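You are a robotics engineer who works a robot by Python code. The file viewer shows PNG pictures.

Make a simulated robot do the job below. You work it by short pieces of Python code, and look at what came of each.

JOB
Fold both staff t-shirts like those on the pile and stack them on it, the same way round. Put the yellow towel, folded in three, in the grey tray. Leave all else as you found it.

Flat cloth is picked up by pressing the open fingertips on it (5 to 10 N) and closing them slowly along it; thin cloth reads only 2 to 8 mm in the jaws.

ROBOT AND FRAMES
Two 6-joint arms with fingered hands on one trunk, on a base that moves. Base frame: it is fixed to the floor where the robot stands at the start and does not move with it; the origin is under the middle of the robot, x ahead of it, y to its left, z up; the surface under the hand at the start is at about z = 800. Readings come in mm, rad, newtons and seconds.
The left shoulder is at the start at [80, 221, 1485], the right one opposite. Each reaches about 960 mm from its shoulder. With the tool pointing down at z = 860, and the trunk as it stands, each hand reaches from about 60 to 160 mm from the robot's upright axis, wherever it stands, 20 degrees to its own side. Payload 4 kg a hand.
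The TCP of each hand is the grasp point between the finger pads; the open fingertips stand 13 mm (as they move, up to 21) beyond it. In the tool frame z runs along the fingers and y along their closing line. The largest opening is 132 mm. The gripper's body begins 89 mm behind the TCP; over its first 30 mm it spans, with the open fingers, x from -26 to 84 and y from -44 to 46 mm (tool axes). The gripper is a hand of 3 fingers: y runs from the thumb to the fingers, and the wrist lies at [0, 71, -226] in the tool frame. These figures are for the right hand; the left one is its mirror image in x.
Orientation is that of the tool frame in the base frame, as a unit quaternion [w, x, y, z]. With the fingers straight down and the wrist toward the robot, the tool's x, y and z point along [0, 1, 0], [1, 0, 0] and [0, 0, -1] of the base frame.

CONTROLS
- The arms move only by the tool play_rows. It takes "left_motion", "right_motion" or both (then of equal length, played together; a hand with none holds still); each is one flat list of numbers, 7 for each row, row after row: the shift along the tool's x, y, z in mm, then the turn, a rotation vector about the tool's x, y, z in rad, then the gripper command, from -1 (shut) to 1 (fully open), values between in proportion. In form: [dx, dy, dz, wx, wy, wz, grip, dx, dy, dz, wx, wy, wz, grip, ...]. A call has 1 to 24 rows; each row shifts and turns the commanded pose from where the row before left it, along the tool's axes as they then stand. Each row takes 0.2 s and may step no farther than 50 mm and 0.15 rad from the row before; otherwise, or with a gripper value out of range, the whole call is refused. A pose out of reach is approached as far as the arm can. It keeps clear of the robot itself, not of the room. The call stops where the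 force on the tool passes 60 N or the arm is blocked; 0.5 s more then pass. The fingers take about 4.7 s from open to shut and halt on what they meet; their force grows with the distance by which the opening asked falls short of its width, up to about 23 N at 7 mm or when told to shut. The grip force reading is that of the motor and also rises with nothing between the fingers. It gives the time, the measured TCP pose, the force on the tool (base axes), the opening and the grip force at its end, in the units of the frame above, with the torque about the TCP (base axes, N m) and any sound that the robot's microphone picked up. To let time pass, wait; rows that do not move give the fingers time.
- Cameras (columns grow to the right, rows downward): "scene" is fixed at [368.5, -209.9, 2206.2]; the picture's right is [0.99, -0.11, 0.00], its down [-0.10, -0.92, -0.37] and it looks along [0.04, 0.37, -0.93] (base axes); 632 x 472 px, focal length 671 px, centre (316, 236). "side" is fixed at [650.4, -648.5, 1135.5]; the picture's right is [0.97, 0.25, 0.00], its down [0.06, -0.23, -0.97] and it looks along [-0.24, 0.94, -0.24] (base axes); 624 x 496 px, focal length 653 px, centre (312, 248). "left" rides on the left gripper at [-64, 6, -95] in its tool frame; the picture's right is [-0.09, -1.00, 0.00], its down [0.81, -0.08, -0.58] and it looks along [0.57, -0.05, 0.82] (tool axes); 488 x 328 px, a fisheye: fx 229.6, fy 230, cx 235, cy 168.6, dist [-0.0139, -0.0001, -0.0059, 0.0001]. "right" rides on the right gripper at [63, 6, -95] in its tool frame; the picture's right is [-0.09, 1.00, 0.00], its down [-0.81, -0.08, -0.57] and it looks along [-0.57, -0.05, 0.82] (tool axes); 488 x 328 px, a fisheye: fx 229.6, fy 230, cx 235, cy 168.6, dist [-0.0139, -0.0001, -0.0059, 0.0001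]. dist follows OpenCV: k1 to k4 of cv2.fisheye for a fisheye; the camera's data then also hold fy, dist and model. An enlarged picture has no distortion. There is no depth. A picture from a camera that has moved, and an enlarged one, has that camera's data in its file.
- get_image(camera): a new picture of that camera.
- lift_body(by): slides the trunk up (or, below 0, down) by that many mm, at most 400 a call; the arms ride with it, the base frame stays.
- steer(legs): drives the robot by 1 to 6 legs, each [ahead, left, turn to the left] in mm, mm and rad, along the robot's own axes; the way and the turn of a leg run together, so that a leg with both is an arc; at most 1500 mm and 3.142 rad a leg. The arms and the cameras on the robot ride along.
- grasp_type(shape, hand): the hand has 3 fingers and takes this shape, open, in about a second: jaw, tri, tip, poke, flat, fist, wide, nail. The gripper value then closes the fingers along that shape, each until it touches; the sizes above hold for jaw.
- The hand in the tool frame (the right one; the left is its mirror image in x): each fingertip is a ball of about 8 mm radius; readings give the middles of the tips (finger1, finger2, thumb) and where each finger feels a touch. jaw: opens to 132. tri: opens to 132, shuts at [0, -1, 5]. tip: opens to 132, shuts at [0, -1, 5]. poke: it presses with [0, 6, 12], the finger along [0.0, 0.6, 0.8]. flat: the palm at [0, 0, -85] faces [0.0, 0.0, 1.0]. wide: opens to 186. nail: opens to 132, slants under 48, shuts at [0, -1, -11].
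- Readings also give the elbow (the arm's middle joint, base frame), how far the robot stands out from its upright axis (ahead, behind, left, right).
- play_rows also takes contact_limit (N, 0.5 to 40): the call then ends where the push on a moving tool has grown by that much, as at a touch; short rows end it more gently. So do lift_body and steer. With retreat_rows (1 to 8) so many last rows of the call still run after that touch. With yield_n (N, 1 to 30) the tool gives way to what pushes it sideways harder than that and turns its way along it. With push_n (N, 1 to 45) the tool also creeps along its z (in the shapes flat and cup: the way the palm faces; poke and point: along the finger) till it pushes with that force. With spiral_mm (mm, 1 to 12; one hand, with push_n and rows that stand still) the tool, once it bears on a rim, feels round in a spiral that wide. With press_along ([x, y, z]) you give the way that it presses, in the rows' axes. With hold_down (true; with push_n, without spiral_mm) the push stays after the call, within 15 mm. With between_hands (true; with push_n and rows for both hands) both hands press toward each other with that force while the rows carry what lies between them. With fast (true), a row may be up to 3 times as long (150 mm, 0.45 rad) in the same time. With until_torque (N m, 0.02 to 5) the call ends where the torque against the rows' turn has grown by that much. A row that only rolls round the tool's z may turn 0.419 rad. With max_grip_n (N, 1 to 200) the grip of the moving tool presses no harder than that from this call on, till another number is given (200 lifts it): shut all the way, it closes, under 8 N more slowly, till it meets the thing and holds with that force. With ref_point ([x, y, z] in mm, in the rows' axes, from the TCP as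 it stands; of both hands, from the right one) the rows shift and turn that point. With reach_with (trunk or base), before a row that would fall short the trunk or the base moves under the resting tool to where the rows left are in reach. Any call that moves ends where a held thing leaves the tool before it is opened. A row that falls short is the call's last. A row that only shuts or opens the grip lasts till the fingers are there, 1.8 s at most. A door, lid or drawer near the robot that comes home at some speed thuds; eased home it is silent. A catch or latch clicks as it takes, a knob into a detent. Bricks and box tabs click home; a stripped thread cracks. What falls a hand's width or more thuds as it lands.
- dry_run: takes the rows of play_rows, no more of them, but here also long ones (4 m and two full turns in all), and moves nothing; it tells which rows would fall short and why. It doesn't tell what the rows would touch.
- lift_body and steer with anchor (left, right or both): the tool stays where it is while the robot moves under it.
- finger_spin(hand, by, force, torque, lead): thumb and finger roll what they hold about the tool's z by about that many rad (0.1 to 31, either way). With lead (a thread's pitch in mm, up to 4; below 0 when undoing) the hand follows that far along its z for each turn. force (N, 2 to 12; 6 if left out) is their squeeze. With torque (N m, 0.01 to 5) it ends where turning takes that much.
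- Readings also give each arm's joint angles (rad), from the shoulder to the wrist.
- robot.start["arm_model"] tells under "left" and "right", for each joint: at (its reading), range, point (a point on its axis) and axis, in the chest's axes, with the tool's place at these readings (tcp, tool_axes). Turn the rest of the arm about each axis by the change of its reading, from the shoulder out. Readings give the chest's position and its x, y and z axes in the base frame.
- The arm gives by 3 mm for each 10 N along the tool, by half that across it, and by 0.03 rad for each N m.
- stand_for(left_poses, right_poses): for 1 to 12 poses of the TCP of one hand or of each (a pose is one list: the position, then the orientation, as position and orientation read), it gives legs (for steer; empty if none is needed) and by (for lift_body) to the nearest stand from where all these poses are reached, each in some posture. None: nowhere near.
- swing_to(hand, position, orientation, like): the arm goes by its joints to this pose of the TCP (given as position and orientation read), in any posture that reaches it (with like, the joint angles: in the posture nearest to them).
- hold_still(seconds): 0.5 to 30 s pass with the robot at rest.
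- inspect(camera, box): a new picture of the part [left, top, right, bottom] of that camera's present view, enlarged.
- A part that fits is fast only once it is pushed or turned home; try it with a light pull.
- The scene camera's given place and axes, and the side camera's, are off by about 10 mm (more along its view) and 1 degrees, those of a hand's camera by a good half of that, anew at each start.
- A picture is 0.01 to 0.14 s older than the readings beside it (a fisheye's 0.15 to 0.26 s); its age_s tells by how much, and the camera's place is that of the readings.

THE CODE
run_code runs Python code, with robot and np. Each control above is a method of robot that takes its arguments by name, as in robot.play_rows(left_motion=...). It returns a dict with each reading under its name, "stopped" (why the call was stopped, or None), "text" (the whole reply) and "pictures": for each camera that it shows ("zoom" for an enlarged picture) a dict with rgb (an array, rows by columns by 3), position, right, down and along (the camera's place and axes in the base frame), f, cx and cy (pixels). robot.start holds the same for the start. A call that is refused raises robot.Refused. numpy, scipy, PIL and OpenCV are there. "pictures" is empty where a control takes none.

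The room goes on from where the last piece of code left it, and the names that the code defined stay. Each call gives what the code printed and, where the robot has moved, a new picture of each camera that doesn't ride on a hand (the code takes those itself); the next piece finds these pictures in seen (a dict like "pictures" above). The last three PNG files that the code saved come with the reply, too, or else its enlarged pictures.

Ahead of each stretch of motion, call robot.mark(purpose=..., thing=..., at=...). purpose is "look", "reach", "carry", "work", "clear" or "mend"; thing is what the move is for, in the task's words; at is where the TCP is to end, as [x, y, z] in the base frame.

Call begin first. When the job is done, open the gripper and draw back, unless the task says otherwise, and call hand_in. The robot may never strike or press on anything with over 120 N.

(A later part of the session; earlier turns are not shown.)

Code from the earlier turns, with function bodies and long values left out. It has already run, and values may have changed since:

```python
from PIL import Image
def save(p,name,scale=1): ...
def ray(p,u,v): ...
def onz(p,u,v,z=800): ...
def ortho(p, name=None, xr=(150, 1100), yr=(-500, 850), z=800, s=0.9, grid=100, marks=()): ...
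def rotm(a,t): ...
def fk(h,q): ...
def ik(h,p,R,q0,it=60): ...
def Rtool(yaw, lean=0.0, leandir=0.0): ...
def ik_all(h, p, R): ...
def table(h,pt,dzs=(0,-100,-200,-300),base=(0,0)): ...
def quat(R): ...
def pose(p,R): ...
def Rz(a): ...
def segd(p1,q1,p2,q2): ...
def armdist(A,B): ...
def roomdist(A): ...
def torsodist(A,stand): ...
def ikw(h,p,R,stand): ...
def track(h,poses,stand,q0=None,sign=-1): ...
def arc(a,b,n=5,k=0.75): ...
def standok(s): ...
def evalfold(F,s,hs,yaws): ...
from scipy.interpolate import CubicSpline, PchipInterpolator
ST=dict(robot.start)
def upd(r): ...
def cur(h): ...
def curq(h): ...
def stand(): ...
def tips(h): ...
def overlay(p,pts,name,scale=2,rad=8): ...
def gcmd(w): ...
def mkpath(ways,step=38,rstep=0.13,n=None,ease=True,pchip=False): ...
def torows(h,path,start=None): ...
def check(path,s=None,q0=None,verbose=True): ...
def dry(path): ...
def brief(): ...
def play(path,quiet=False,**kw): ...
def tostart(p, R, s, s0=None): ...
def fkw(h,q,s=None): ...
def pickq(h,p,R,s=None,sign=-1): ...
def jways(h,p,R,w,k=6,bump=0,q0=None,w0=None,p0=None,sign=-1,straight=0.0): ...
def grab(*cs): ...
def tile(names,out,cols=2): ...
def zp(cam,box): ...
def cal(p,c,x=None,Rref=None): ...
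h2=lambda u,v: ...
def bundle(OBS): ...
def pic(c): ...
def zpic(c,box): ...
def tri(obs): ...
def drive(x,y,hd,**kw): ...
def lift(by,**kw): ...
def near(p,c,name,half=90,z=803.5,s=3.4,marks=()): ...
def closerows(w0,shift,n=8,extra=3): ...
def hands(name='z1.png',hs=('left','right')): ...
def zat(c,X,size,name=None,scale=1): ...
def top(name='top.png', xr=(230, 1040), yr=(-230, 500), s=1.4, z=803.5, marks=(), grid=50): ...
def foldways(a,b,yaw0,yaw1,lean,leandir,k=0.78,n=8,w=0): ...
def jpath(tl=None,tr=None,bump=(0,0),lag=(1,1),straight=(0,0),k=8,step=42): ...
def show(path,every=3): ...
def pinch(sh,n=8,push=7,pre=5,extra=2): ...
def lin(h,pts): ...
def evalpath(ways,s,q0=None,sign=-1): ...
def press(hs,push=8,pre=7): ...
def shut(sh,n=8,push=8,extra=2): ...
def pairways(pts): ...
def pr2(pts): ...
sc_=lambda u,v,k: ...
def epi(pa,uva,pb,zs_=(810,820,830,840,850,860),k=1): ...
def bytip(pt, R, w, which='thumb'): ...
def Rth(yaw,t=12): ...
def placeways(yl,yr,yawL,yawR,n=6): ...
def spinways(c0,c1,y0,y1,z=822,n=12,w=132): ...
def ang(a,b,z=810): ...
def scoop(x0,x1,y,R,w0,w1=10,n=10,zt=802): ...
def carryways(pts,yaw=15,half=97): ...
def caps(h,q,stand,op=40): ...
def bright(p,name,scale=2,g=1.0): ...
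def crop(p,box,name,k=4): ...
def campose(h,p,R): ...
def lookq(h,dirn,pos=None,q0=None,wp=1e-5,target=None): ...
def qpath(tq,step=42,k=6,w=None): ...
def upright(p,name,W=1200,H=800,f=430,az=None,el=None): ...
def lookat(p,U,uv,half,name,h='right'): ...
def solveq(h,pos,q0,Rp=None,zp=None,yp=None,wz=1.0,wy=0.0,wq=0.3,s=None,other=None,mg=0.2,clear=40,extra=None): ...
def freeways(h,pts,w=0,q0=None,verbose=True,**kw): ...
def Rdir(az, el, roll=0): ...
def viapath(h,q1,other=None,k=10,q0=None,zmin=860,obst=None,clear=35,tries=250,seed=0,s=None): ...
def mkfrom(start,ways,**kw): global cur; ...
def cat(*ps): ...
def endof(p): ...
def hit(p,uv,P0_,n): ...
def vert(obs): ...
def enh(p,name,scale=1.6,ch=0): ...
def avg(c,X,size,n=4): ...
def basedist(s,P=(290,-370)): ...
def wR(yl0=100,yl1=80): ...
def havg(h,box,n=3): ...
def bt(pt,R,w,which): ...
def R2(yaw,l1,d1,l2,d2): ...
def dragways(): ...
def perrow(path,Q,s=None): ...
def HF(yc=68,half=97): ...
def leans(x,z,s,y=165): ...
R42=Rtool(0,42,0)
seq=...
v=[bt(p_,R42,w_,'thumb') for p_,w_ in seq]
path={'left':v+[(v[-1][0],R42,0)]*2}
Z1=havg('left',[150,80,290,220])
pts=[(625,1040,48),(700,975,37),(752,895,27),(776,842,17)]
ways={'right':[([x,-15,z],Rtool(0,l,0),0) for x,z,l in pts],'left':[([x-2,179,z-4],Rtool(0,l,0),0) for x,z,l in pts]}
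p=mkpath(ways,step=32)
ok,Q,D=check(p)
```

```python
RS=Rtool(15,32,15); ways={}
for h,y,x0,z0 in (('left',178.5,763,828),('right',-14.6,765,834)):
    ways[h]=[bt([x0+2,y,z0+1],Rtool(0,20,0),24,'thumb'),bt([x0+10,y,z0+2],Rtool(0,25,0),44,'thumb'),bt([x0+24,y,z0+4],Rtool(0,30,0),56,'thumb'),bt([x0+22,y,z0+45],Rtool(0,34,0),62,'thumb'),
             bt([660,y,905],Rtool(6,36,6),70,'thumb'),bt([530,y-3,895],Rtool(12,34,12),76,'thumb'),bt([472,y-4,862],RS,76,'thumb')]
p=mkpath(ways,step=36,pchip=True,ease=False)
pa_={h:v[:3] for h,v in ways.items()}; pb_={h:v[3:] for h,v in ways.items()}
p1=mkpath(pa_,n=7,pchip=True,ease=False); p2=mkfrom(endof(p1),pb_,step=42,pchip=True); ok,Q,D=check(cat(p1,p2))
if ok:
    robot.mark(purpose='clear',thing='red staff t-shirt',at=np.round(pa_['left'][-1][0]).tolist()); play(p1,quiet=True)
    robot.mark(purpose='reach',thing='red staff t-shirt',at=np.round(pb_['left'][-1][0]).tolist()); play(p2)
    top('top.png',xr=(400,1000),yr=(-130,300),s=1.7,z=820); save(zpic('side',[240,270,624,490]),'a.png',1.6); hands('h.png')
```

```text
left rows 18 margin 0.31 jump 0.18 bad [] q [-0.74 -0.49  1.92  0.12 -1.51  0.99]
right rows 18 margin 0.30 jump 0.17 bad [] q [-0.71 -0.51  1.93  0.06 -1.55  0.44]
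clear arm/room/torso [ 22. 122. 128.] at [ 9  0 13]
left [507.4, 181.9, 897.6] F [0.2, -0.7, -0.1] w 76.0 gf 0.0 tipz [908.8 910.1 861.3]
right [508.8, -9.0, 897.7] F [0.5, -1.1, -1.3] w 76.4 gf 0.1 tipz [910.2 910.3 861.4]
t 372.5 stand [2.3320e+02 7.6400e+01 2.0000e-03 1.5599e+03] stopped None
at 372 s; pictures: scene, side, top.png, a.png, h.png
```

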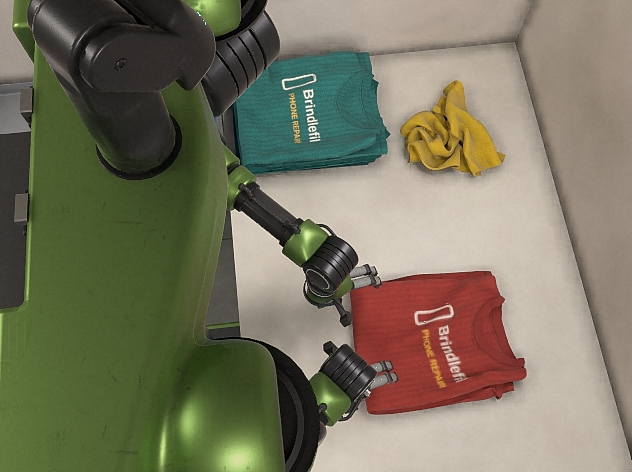

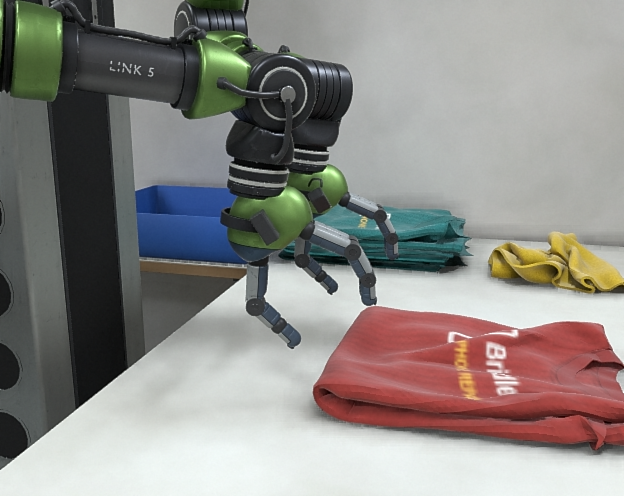

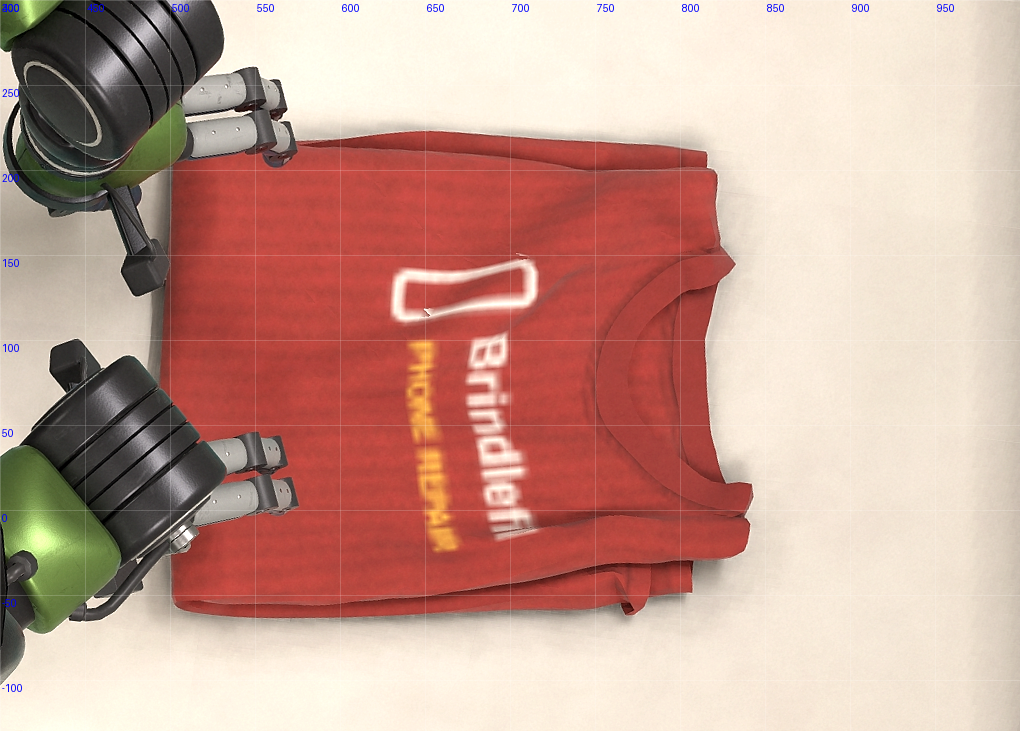

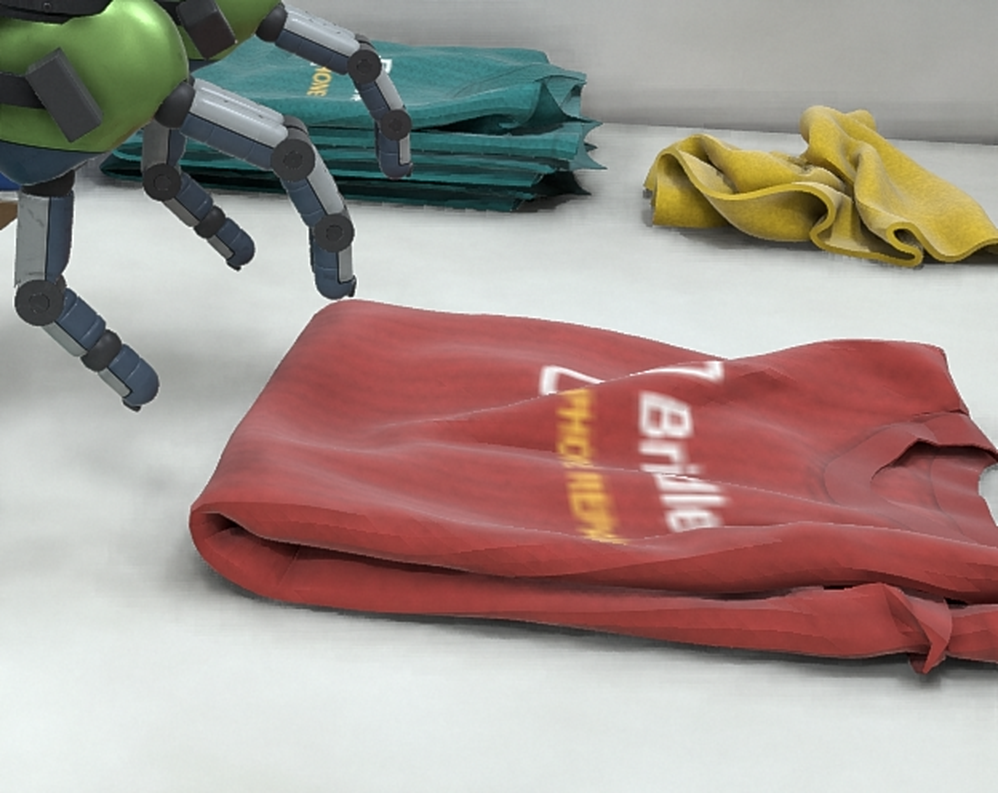

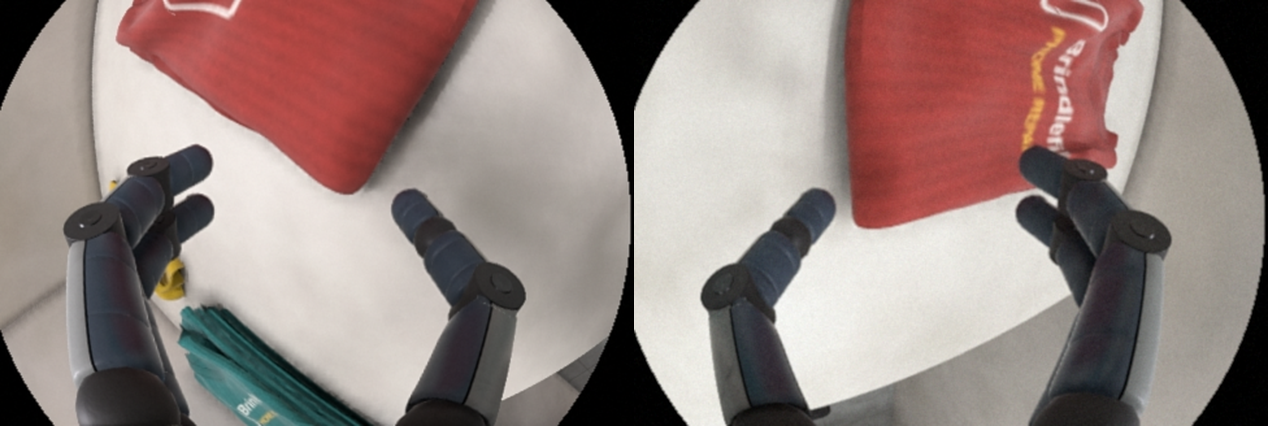

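```python
sc={h:scoop(486,519,y,RS,76) for h,y in (('left',174),('right',-20))}
p1=mkpath({h:[bt([476,(174 if h=='left' else -20),822],RS,76,'thumb'),v[0]] for h,v in sc.items()},step=22,pchip=True)
p2={h:v[1:]+[(v[-1][0],RS,0)]*2 for h,v in sc.items()}
ok,Q,D=check(cat(p1,p2))
if ok:
    robot.mark(purpose='reach',thing='red staff t-shirt',at=np.round(sc['left'][-1][0]).tolist()); play(cat(p1,p2))
    print({h:np.round(tips(h)).tolist() for h in sc}); save(zpic('side',[240,270,624,490]),'a.png',1.5); hands('h.png')
```

```text
left rows 17 margin 0.53 jump 0.06 bad [] q [-0.71 -0.37  1.61  0.12 -1.32  0.93]
right rows 17 margin 0.48 jump 0.06 bad [] q [-0.61 -0.41  1.64  0.05 -1.36  0.33]
clear arm/room/torso [ 33.  85. 137.] at [ 0 14 12]
left [529.1, 176.2, 821.3] F [1.1, -0.4, 1.9] w 13.1 gf 22.9 tipz [816.4 816.4 806.8]
right [529.0, -17.5, 821.6] F [1.5, 0.4, 2.6] w 18.4 gf 23.1 tipz [818.7 818.9 808.7]
t 376.3 stand [2.3320e+02 7.6400e+01 2.0000e-03 1.5599e+03] stopped None
{'left': [[545.0, 168.0, 824.0], [538.0, 192.0, 824.0], [522.0, 174.0, 815.0]], 'right': [[538.0, -2.0, 827.0], [545.0, -25.0, 827.0], [522.0, -20.0, 817.0]]}
at 376 s; pictures: scene, side, a.png, h.png
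```

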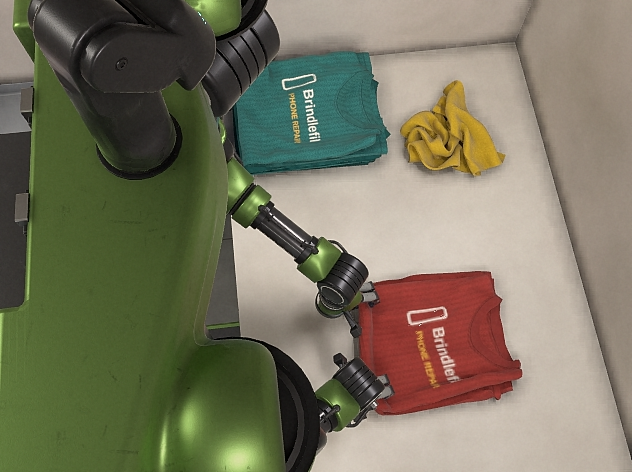

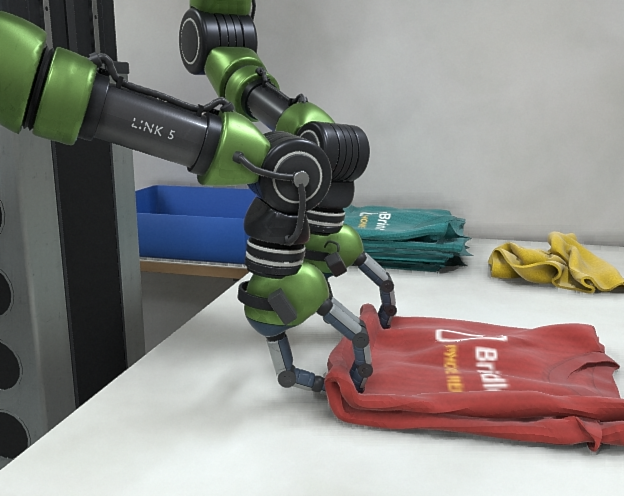

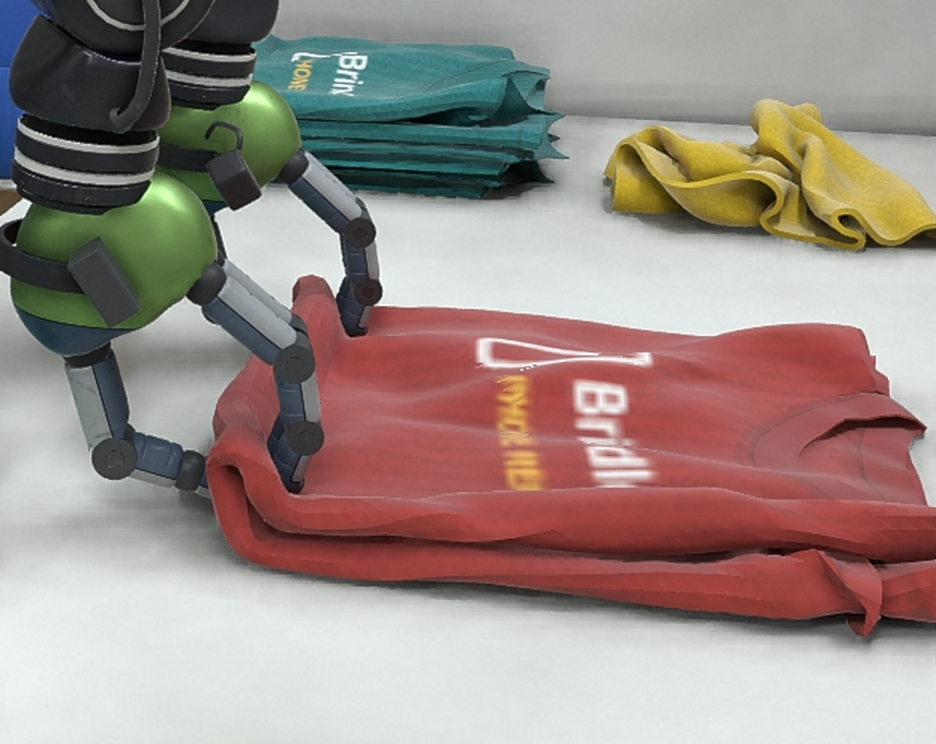

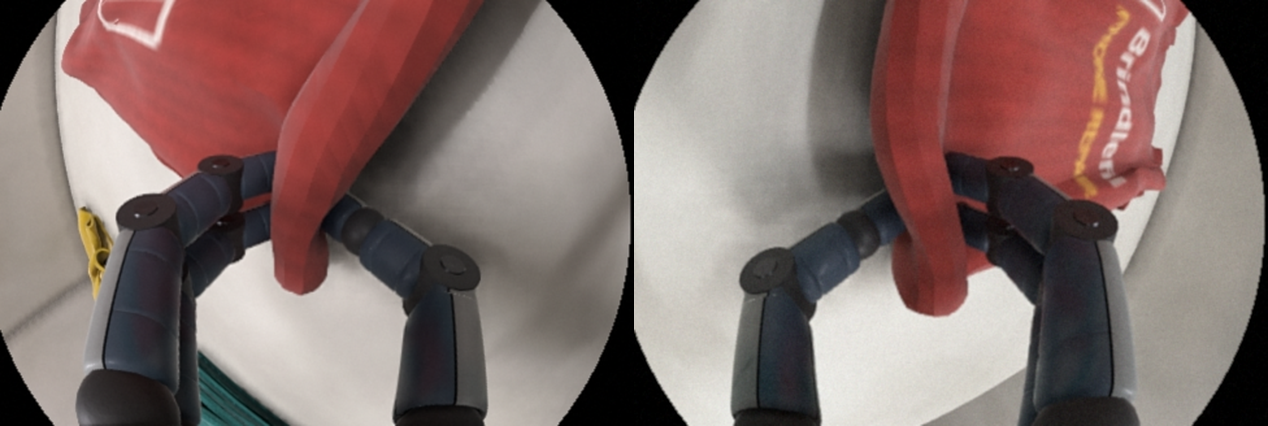

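```python
def pair(c,ang,lean,yaw,half=97):
    n=np.array([-np.sin(np.radians(ang)),np.cos(np.radians(ang)),0])
    return {'left':(np.array(c,float)+half*n,Rtool(yaw,lean,yaw),0),'right':(np.array(c,float)-half*n,Rtool(yaw,lean,yaw),0)}
def pw(seq):
    L=[pair(*a) for a in seq]; return {h:[a[h] for a in L] for h in ('left','right')}
up=pw([((548,80,900),0,38,15),((600,80,1010),0,50,15),((690,85,1120),-2,62,13),((770,105,1205),-9,72,6),((800,125,1235),-15,76,0)])
p=mkpath(up,step=36); ok,Q,D=check(p)
SP=(-16,256,np.radians(15),1560)
qe={h:Q[h][-1] for h in Q}; st={h:fkw(h,qe[h],SP)+(0,) for h in qe}; print({h:np.round(st[h][0]) for h in st})
lay=pw([((590,600,1235),0,68,15),((634,653,1205),0,60,15),((624,653,1168),0,56,15),((592,653,1146),0,53,15),((522,653,1118),0,48,15),((442,653,1066),0,42,15),((378,653,995),0,36,15),((348,653,928),0,33,15),((340,653,892),0,31,15)])
p2=mkfrom(st,lay,step=34); check(p2,s=SP,q0=qe)
top('top.png',xr=(230,720),yr=(470,830),s=2.2,z=866); save(zpic('side',[260,170,490,290]),'a.png',1.6)
```

```text
left rows 17 margin 0.30 jump 0.11 bad [] q [-0.25 -0.03  2.24 -0.14 -1.6   0.2 ]
right rows 17 margin 0.24 jump 0.11 bad [] q [-0.59 -0.05  2.26 -0.33 -1.67  0.46]
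clear arm/room/torso [ 34.  98. 121.] at [12  0 10]
{'left': array([ 520.,  546., 1236.]), 'right': array([ 519.,  352., 1235.])}
left rows 22 margin 0.10 jump 0.16 bad [] q [ 0.45 -0.    1.49 -0.07 -1.64 -0.45]
right rows 22 margin 0.19 jump 0.19 bad [] q [-0.97  0.4   0.96  0.13 -1.45  0.95]
clear arm/room/torso [ 35.  28. 155.] at [ 6 21  0]
at 376 s; pictures: top.png, a.png
```

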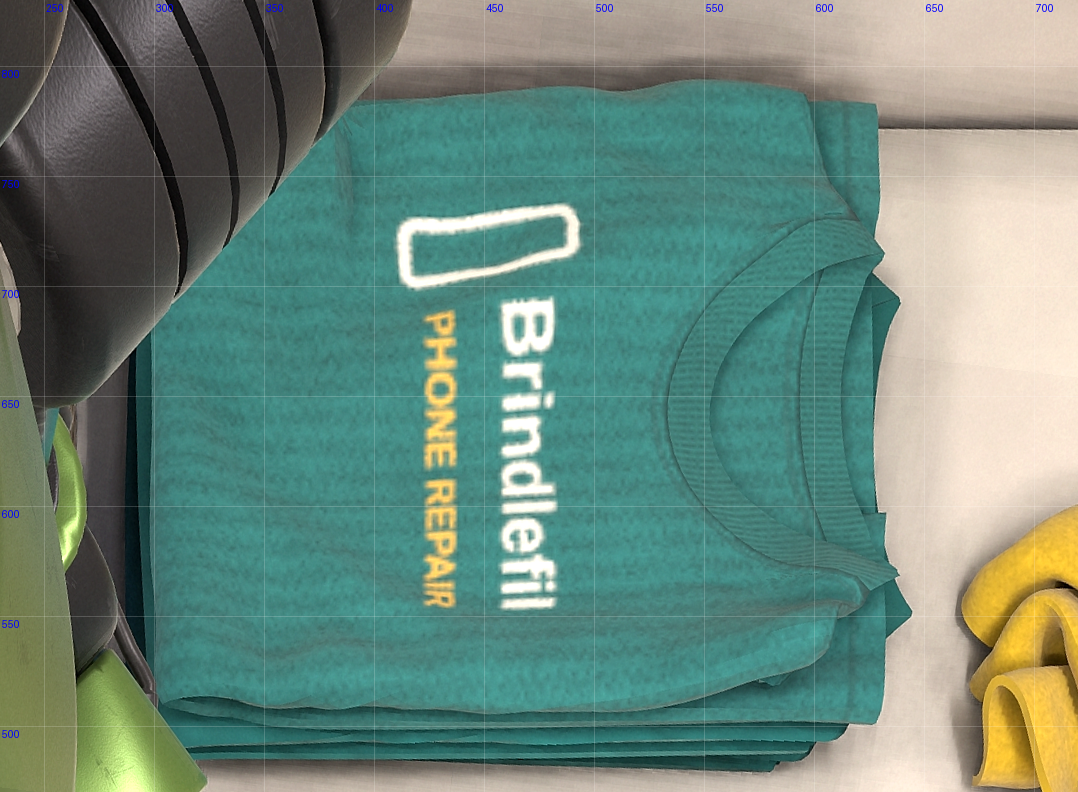

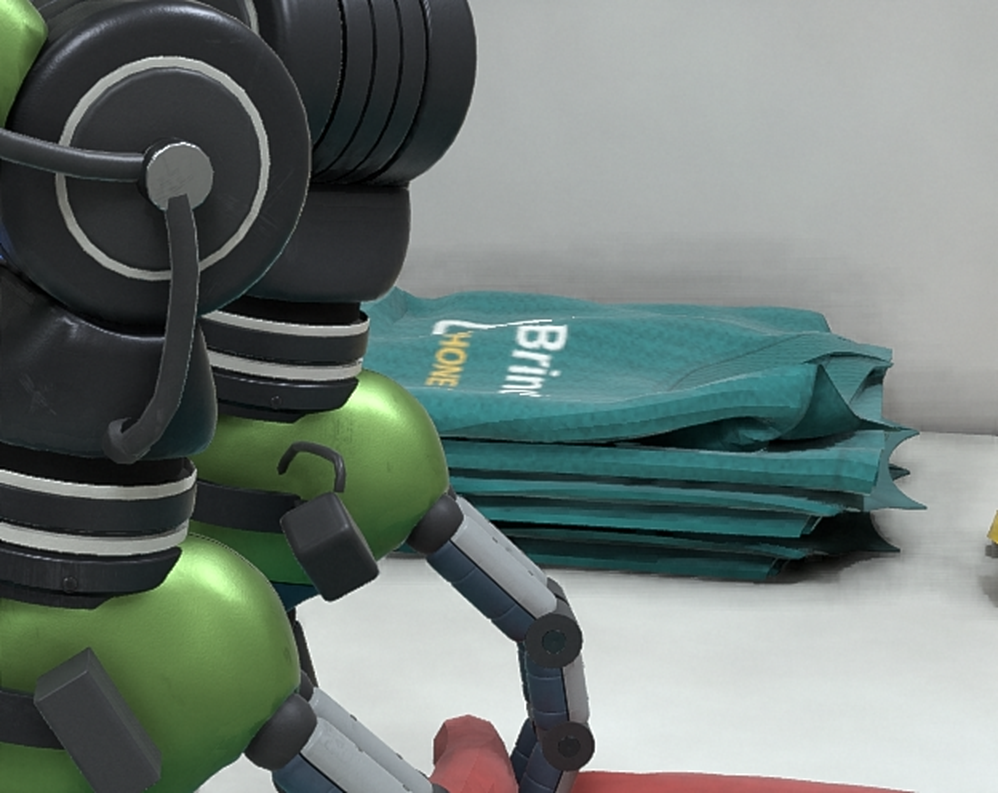

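```python
robot.mark(purpose='carry',thing='red staff t-shirt',at=[340,750,892])
r=play(p,quiet=True)
if not r['stopped'] and min(ST['left_gripper_width'],ST['right_gripper_width'])>6:
    drive(*SP[:3]); save(zpic('side',[220,0,560,290]),'a.png',1.6)
```

```text
left [512.5, 551.8, 1234.0] F [-0.2, -2.0, 0.2] w 13.3 gf 22.7 tipz [1238.7 1237.5 1217.5]
right [512.6, 357.4, 1234.2] F [2.2, -3.0, -2.4] w 14.2 gf 22.6 tipz [1238.1 1238.6 1217.7]
t 384.1 stand [-2.2600e+01  2.5930e+02  2.6500e-01  1.5599e+03] stopped None
at 384 s; pictures: scene, side, a.png
```

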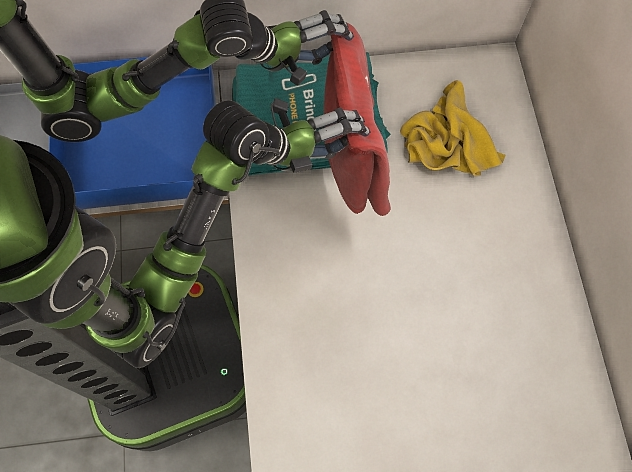

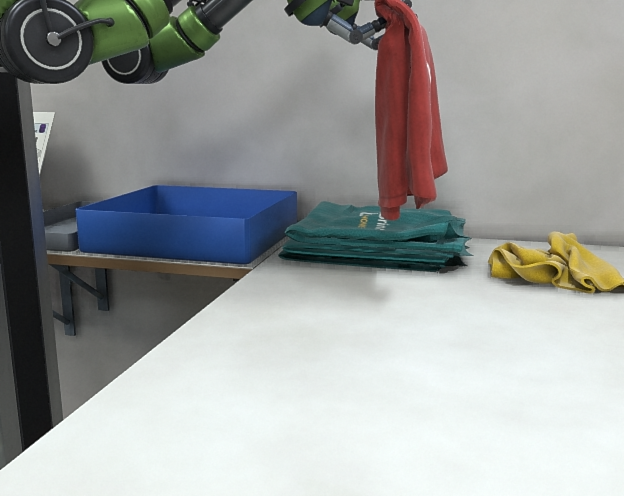

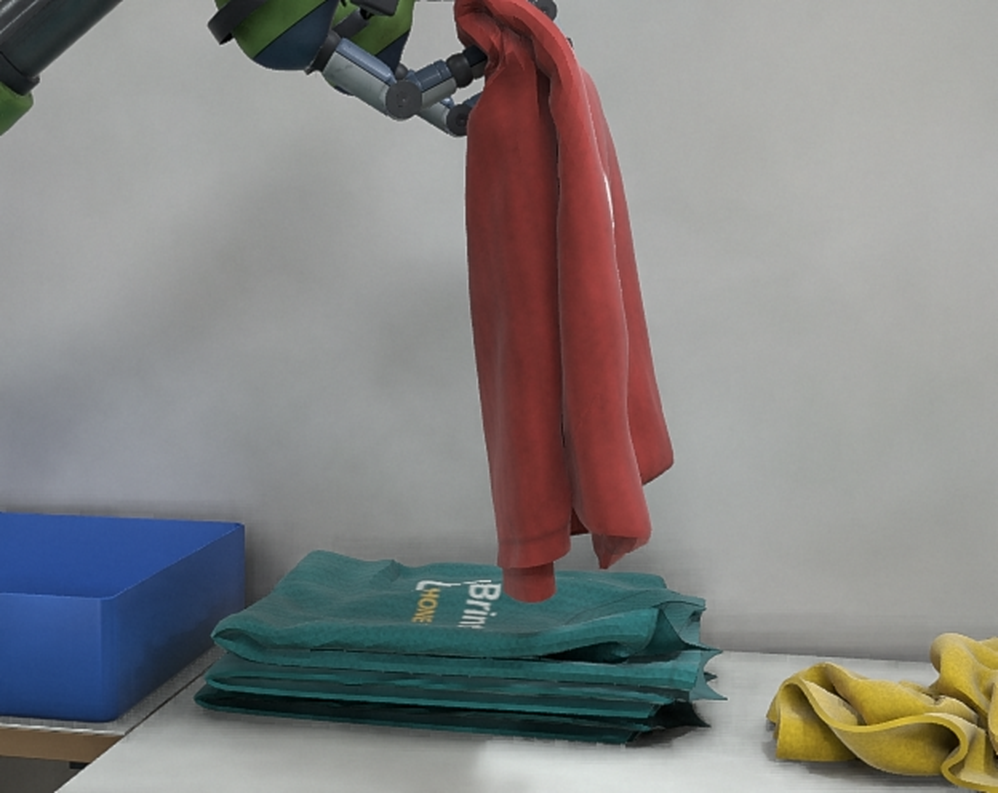

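```python
Z=zpic('side',[220,0,560,290])
for uv,y in (((528,600),328),((520,565),322),((603,568),345),((672,470),575)):
    print(uv,np.round(hit(Z,(uv[0]/1.6,uv[1]/1.6),np.array([0,y,0.]),np.array([0,1.,0]))))
lay=pw([((575,590,1232),0,72,15),((622,652,1200),0,66,15),((614,653,1160),0,60,15),((584,653,1136),0,56,15),((518,653,1106),0,50,15),((442,653,1056),0,44,15),((380,653,990),0,38,15),((350,653,928),0,34,15),((341,653,896),0,31,15)])
p2=mkpath(lay,step=32); ok,Q,D=check(p2)
```

```text
(528, 600) [543. 328. 934.]
(520, 565) [539. 322. 955.]
(603, 568) [582. 345. 951.]
(672, 470) [608. 575. 977.]
left rows 23 margin 0.17 jump 0.12 bad [] q [ 0.43  0.01  1.5  -0.07 -1.65 -0.43]
right rows 23 margin 0.25 jump 0.15 bad [] q [-0.95  0.39  0.99  0.13 -1.47  0.93]
clear arm/room/torso [ 35.  27. 154.] at [ 6 22  0]
at 386 s; pictures: 800_zoom.png
```

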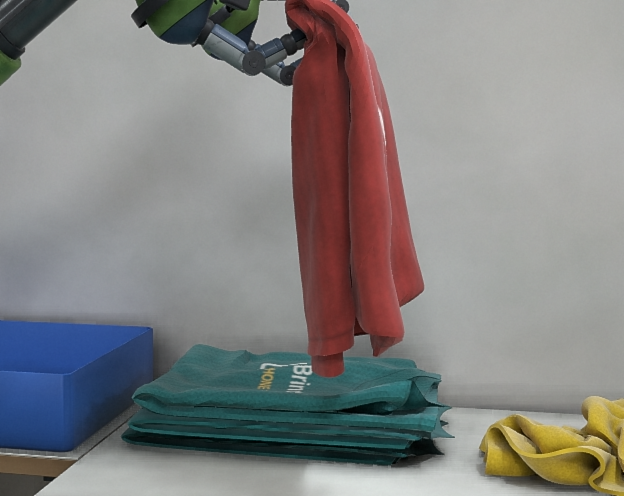

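```python
lay=pw([((562,585,1232),0,73,15),((594,651,1207),0,68,15),((588,653,1174),0,63,15),((556,653,1150),0,58,15),((497,653,1115),0,52,15),((428,653,1056),0,45,15),((374,653,988),0,38,15),((348,653,930),0,34,15),((340,653,897),0,31,15)])
p2=mkpath(lay,step=30); ok,Q,D=check(p2)
if ok:
    robot.mark(purpose='carry',thing='red staff t-shirt',at=[340,750,897]); play(p2)
    top('top.png',xr=(230,720),yr=(470,830),s=2.2,z=895); save(zpic('side',[240,130,500,290]),'a.png',1.6); hands('h.png')
```

```text
left rows 23 margin 0.18 jump 0.10 bad [] q [ 0.43  0.01  1.5  -0.07 -1.65 -0.43]
right rows 23 margin 0.24 jump 0.14 bad [] q [-0.95  0.39  0.99  0.13 -1.48  0.93]
clear arm/room/torso [ 35.  27. 154.] at [ 6 22  0]
left [340.8, 749.6, 896.6] F [0.6, -0.6, 0.5] w 12.8 gf 23.4 tipz [890.6 891.7 883.2]
right [341.0, 555.6, 896.9] F [0.4, -0.6, -0.7] w 13.4 gf 22.9 tipz [891.7 891.8 882.7]
t 391.7 stand [-2.2600e+01  2.5920e+02  2.6500e-01  1.5599e+03] stopped None
at 395 s; pictures: scene, side, top.png, a.png, h.png
```

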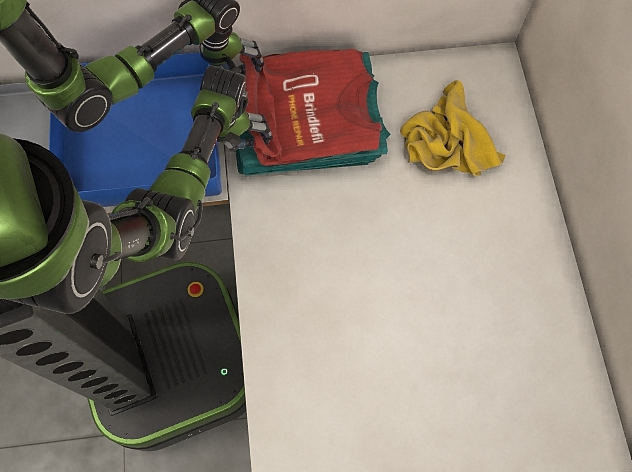

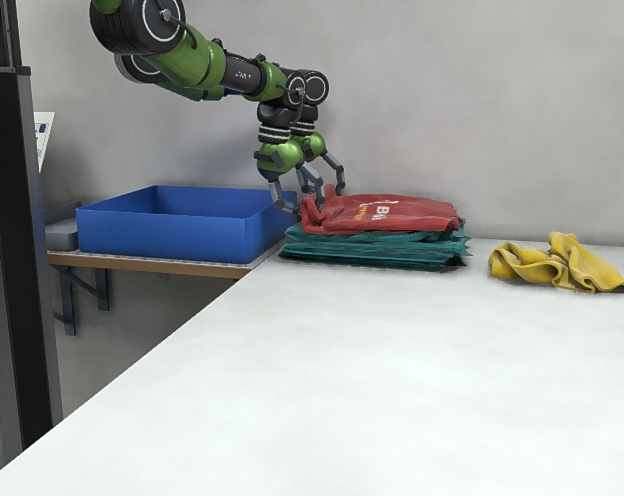

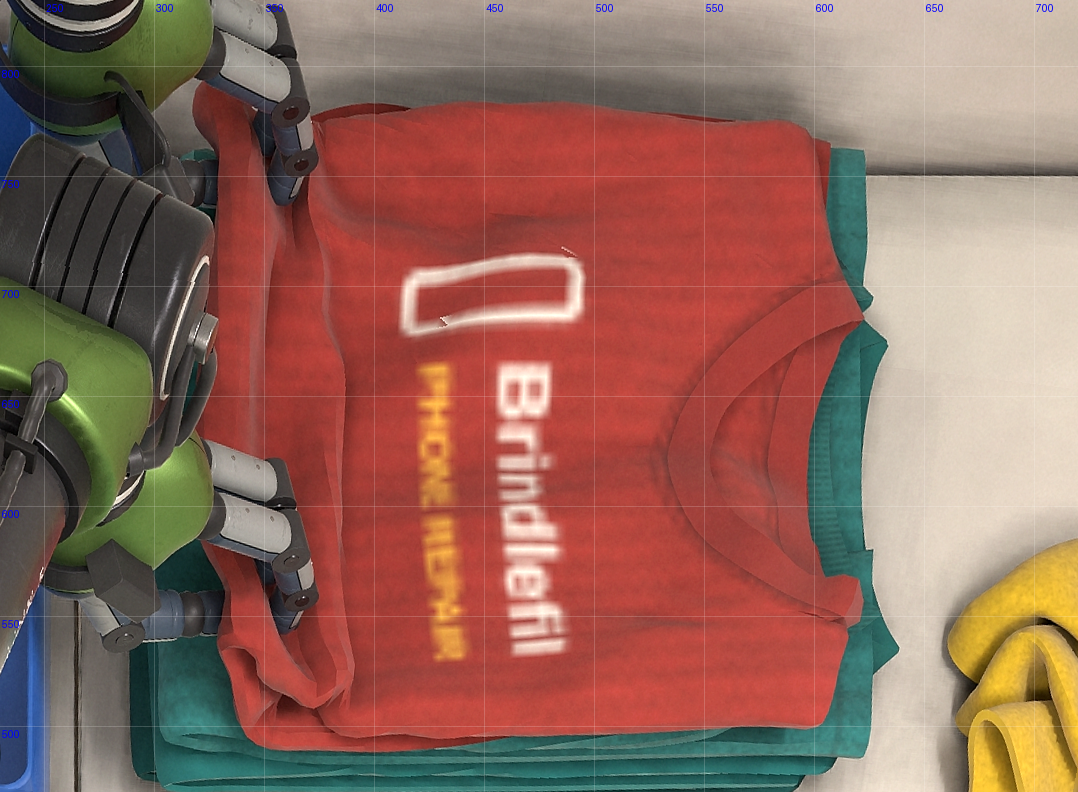

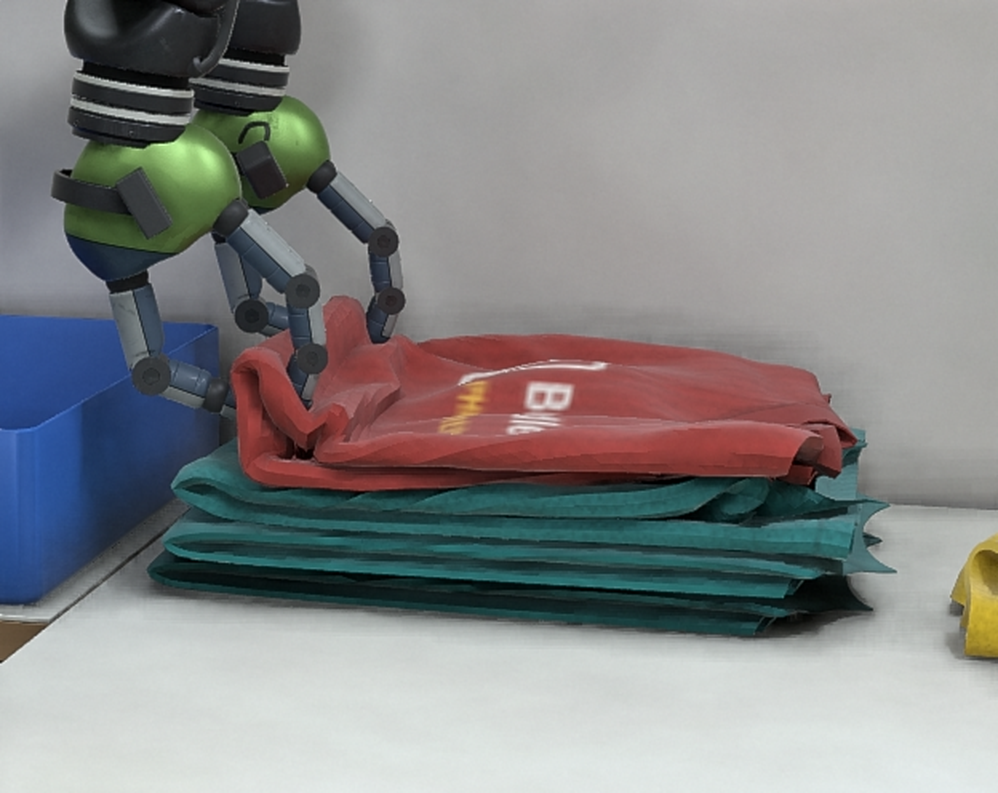

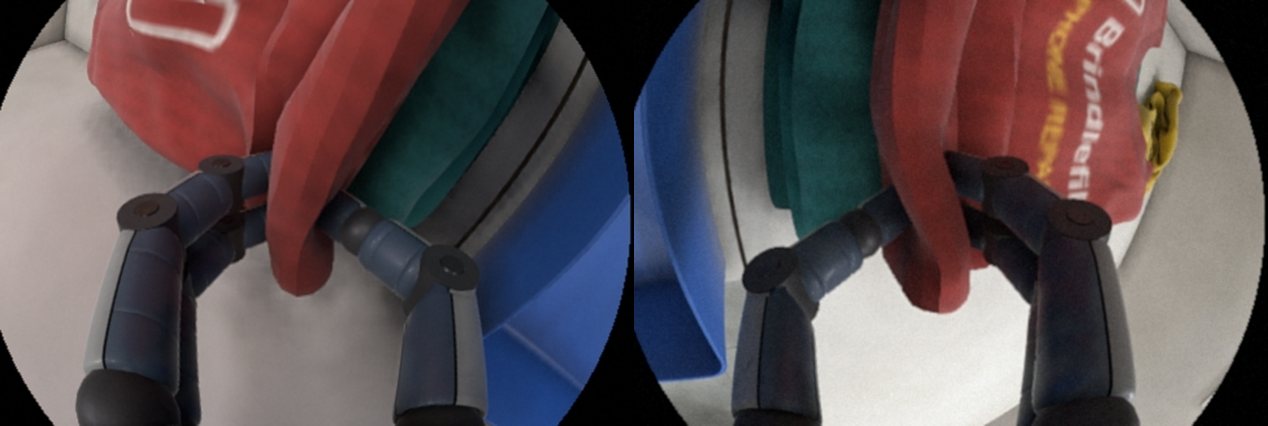

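```python
ways={}
for h,y,ye in (('left',747,4),('right',553,15)):
    ways[h]=[bt([328,y,882],Rtool(15,38,15),13,'thumb')[:2]+(0,),bt([321,y,881],Rtool(15,45,15),13,'thumb')[:2]+(0,)]
p1=mkpath(ways,n=4)
ways2={}
for h,y,ye in (('left',747,4),('right',553,13)):
    Y=lambda t:15+(ye-15)*t
    ways2[h]=[bt([318,y,881],Rtool(Y(.2),44,Y(.2)),26,'thumb'),bt([309,y,882],Rtool(Y(.5),42,Y(.5)),44,'thumb'),bt([289,y-2,886],Rtool(Y(.8),37,Y(.8)),60,'thumb'),bt([273,y-4,902],Rtool(Y(1),34,Y(1)),68,'thumb'),bt([268,y-10,965],Rtool(Y(1),38,Y(1)),70,'thumb')]
p2=mkfrom(endof(p1),ways2,n=13,pchip=True,ease=False)
# let the fingers open evenly in time
ok,Q,D=check(cat(p1,p2)); print([round(a[2]) for a in p2['left']]); print([np.round(a[0]).tolist() for a in p2['left']])
```

```text
left rows 17 margin 0.18 jump 0.09 bad [] q [ 0.56 -0.14  1.94 -0.03 -1.83 -0.76]
right rows 17 margin 0.26 jump 0.07 bad [] q [-1.08  0.26  1.47  0.03 -1.75  1.12]
clear arm/room/torso [ 29.  24. 132.] at [12 10 16]
[24, 36, 45, 51, 57, 63, 67, 68, 69, 69, 69, 70, 70]
[[331.0, 750.0, 907.0], [330.0, 750.0, 911.0], [328.0, 750.0, 915.0], [325.0, 750.0, 917.0], [320.0, 749.0, 919.0], [314.0, 747.0, 925.0], [307.0, 746.0, 935.0], [305.0, 744.0, 946.0], [303.0, 743.0, 956.0], [302.0, 742.0, 967.0], [301.0, 741.0, 979.0], [300.0, 740.0, 991.0], [300.0, 739.0, 1003.0]]
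at 395 s; pictures: none, as the robot has not moved
```

```python
def relrows(y,ye):
    K=np.array([[321,0,881,45,14],[318,0,881,44,26],[309,0,882,42,44],[289,-2,886,37,60],[273,-4,902,34,68],[268,-10,965,38,70]],float)
    T=np.array([0,2,5,8,10,14.]); f=PchipInterpolator(T,K); out=[]
    for t in range(1,15):
        x,dy,z,l,w=f(t); Y=15+(ye-15)*min(1,t/10); out.append(bt([x,y+dy,z],Rtool(Y,l,Y),w,'thumb'))
    return out
p2={'left':relrows(747,4),'right':relrows(553,13)}
full=cat(p1,p2); ok,Q,D=check(full)
if ok:
    robot.mark(purpose='carry',thing='red staff t-shirt',at=[331,750,902]); play(p1,quiet=True)
    robot.mark(purpose='clear',thing='red staff t-shirt',at=[300,739,1003]); play(p2)
    top('top.png',xr=(230,720),yr=(470,830),s=2.2,z=895); save(zpic('side',[240,130,500,290]),'a.png',1.6); hands('h.png')
```

```text
left rows 18 margin 0.18 jump 0.09 bad [] q [ 0.56 -0.14  1.94 -0.03 -1.83 -0.76]
right rows 18 margin 0.26 jump 0.07 bad [] q [-1.08  0.26  1.47  0.03 -1.75  1.12]
clear arm/room/torso [ 29.  24. 132.] at [14 13 17]
left [299.2, 739.3, 1003.1] F [0.7, -0.5, 0.2] w 69.4 gf 0.0 tipz [1015.9 1015.9  964.7]
right [298.9, 549.0, 1003.4] F [0.5, -0.9, -2.2] w 69.5 gf 0.0 tipz [1016.9 1016.5  965.4]
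t 399.7 stand [-2.2600e+01  2.5920e+02  2.6500e-01  1.5599e+03] stopped None
at 400 s; pictures: scene, side, top.png, a.png, h.png
```

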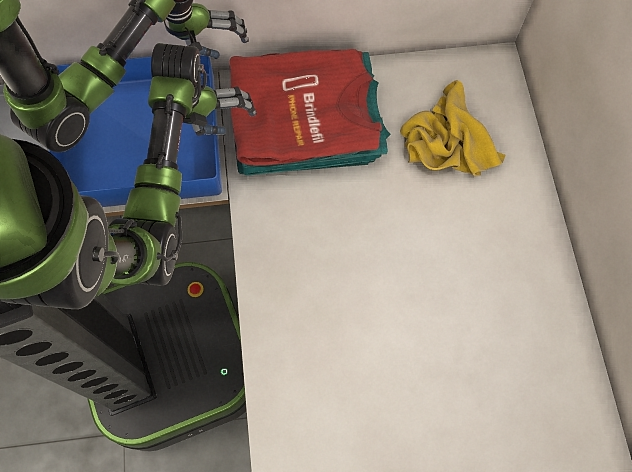

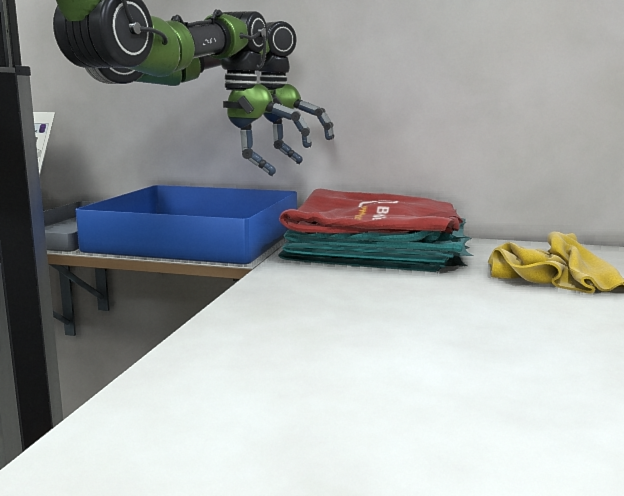

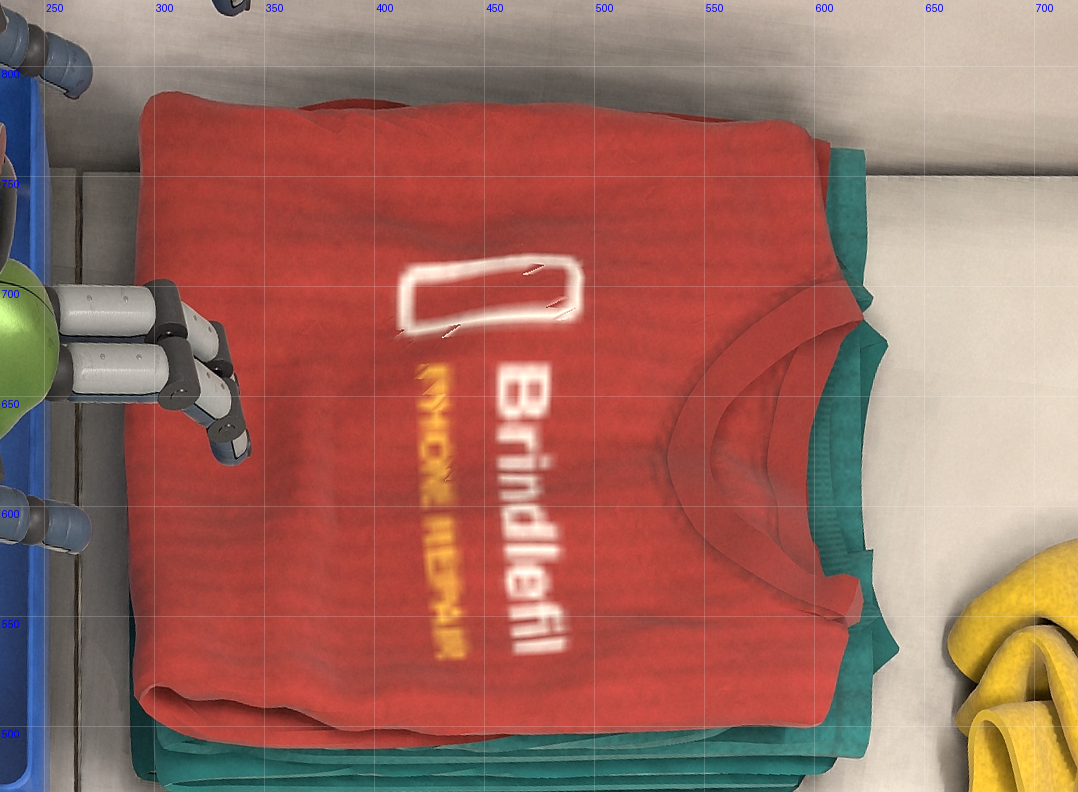

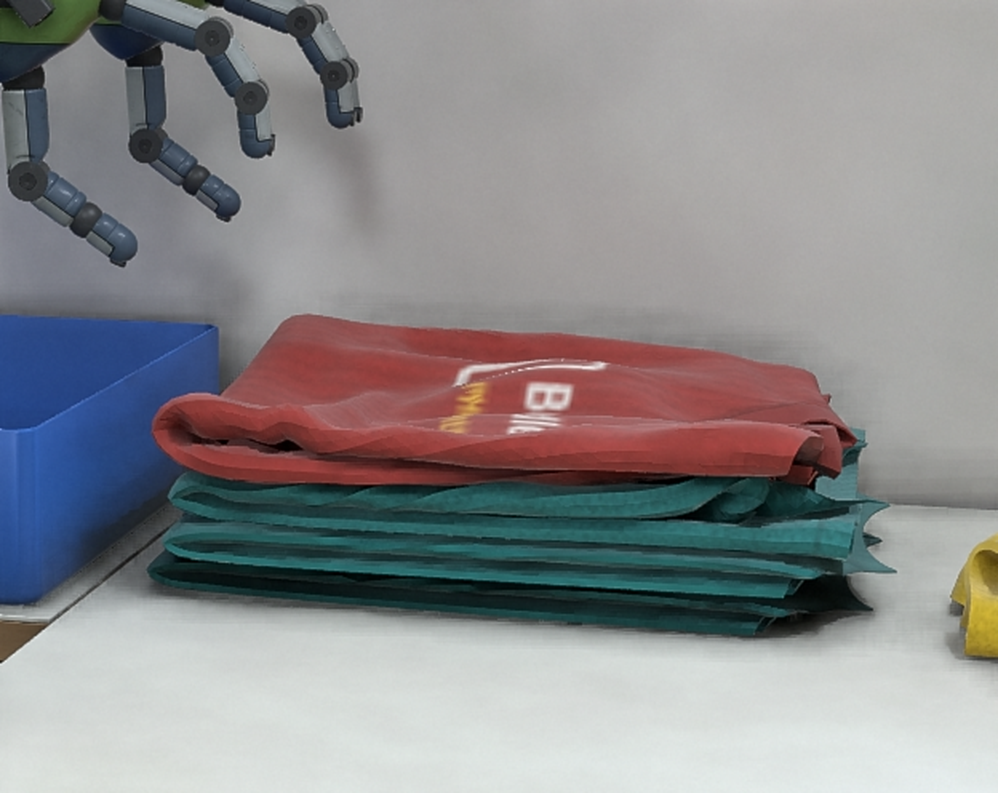

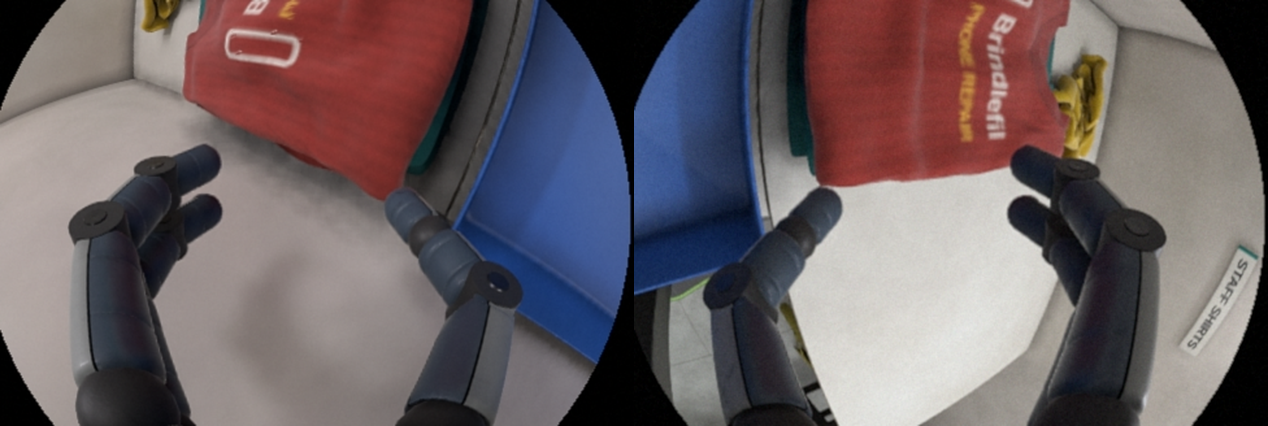

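```python
ZT=avg('scene',[795,590,830],330,n=3); Image.fromarray(np.clip(ZT['rgb']*1.25,0,255).astype(np.uint8)).resize((1264,944),Image.BICUBIC).save('a.png')
ZS=avg('side',[770,560,830],290,n=3); Image.fromarray(np.clip(ZS['rgb']*1.1,0,255).astype(np.uint8)).resize((1248,992),Image.BICUBIC).save('b.png')
top('top.png',xr=(640,960),yr=(420,760),s=3.0,z=815,grid=20)
```

```text
at 400 s; pictures: a.png, b.png, top.png
```

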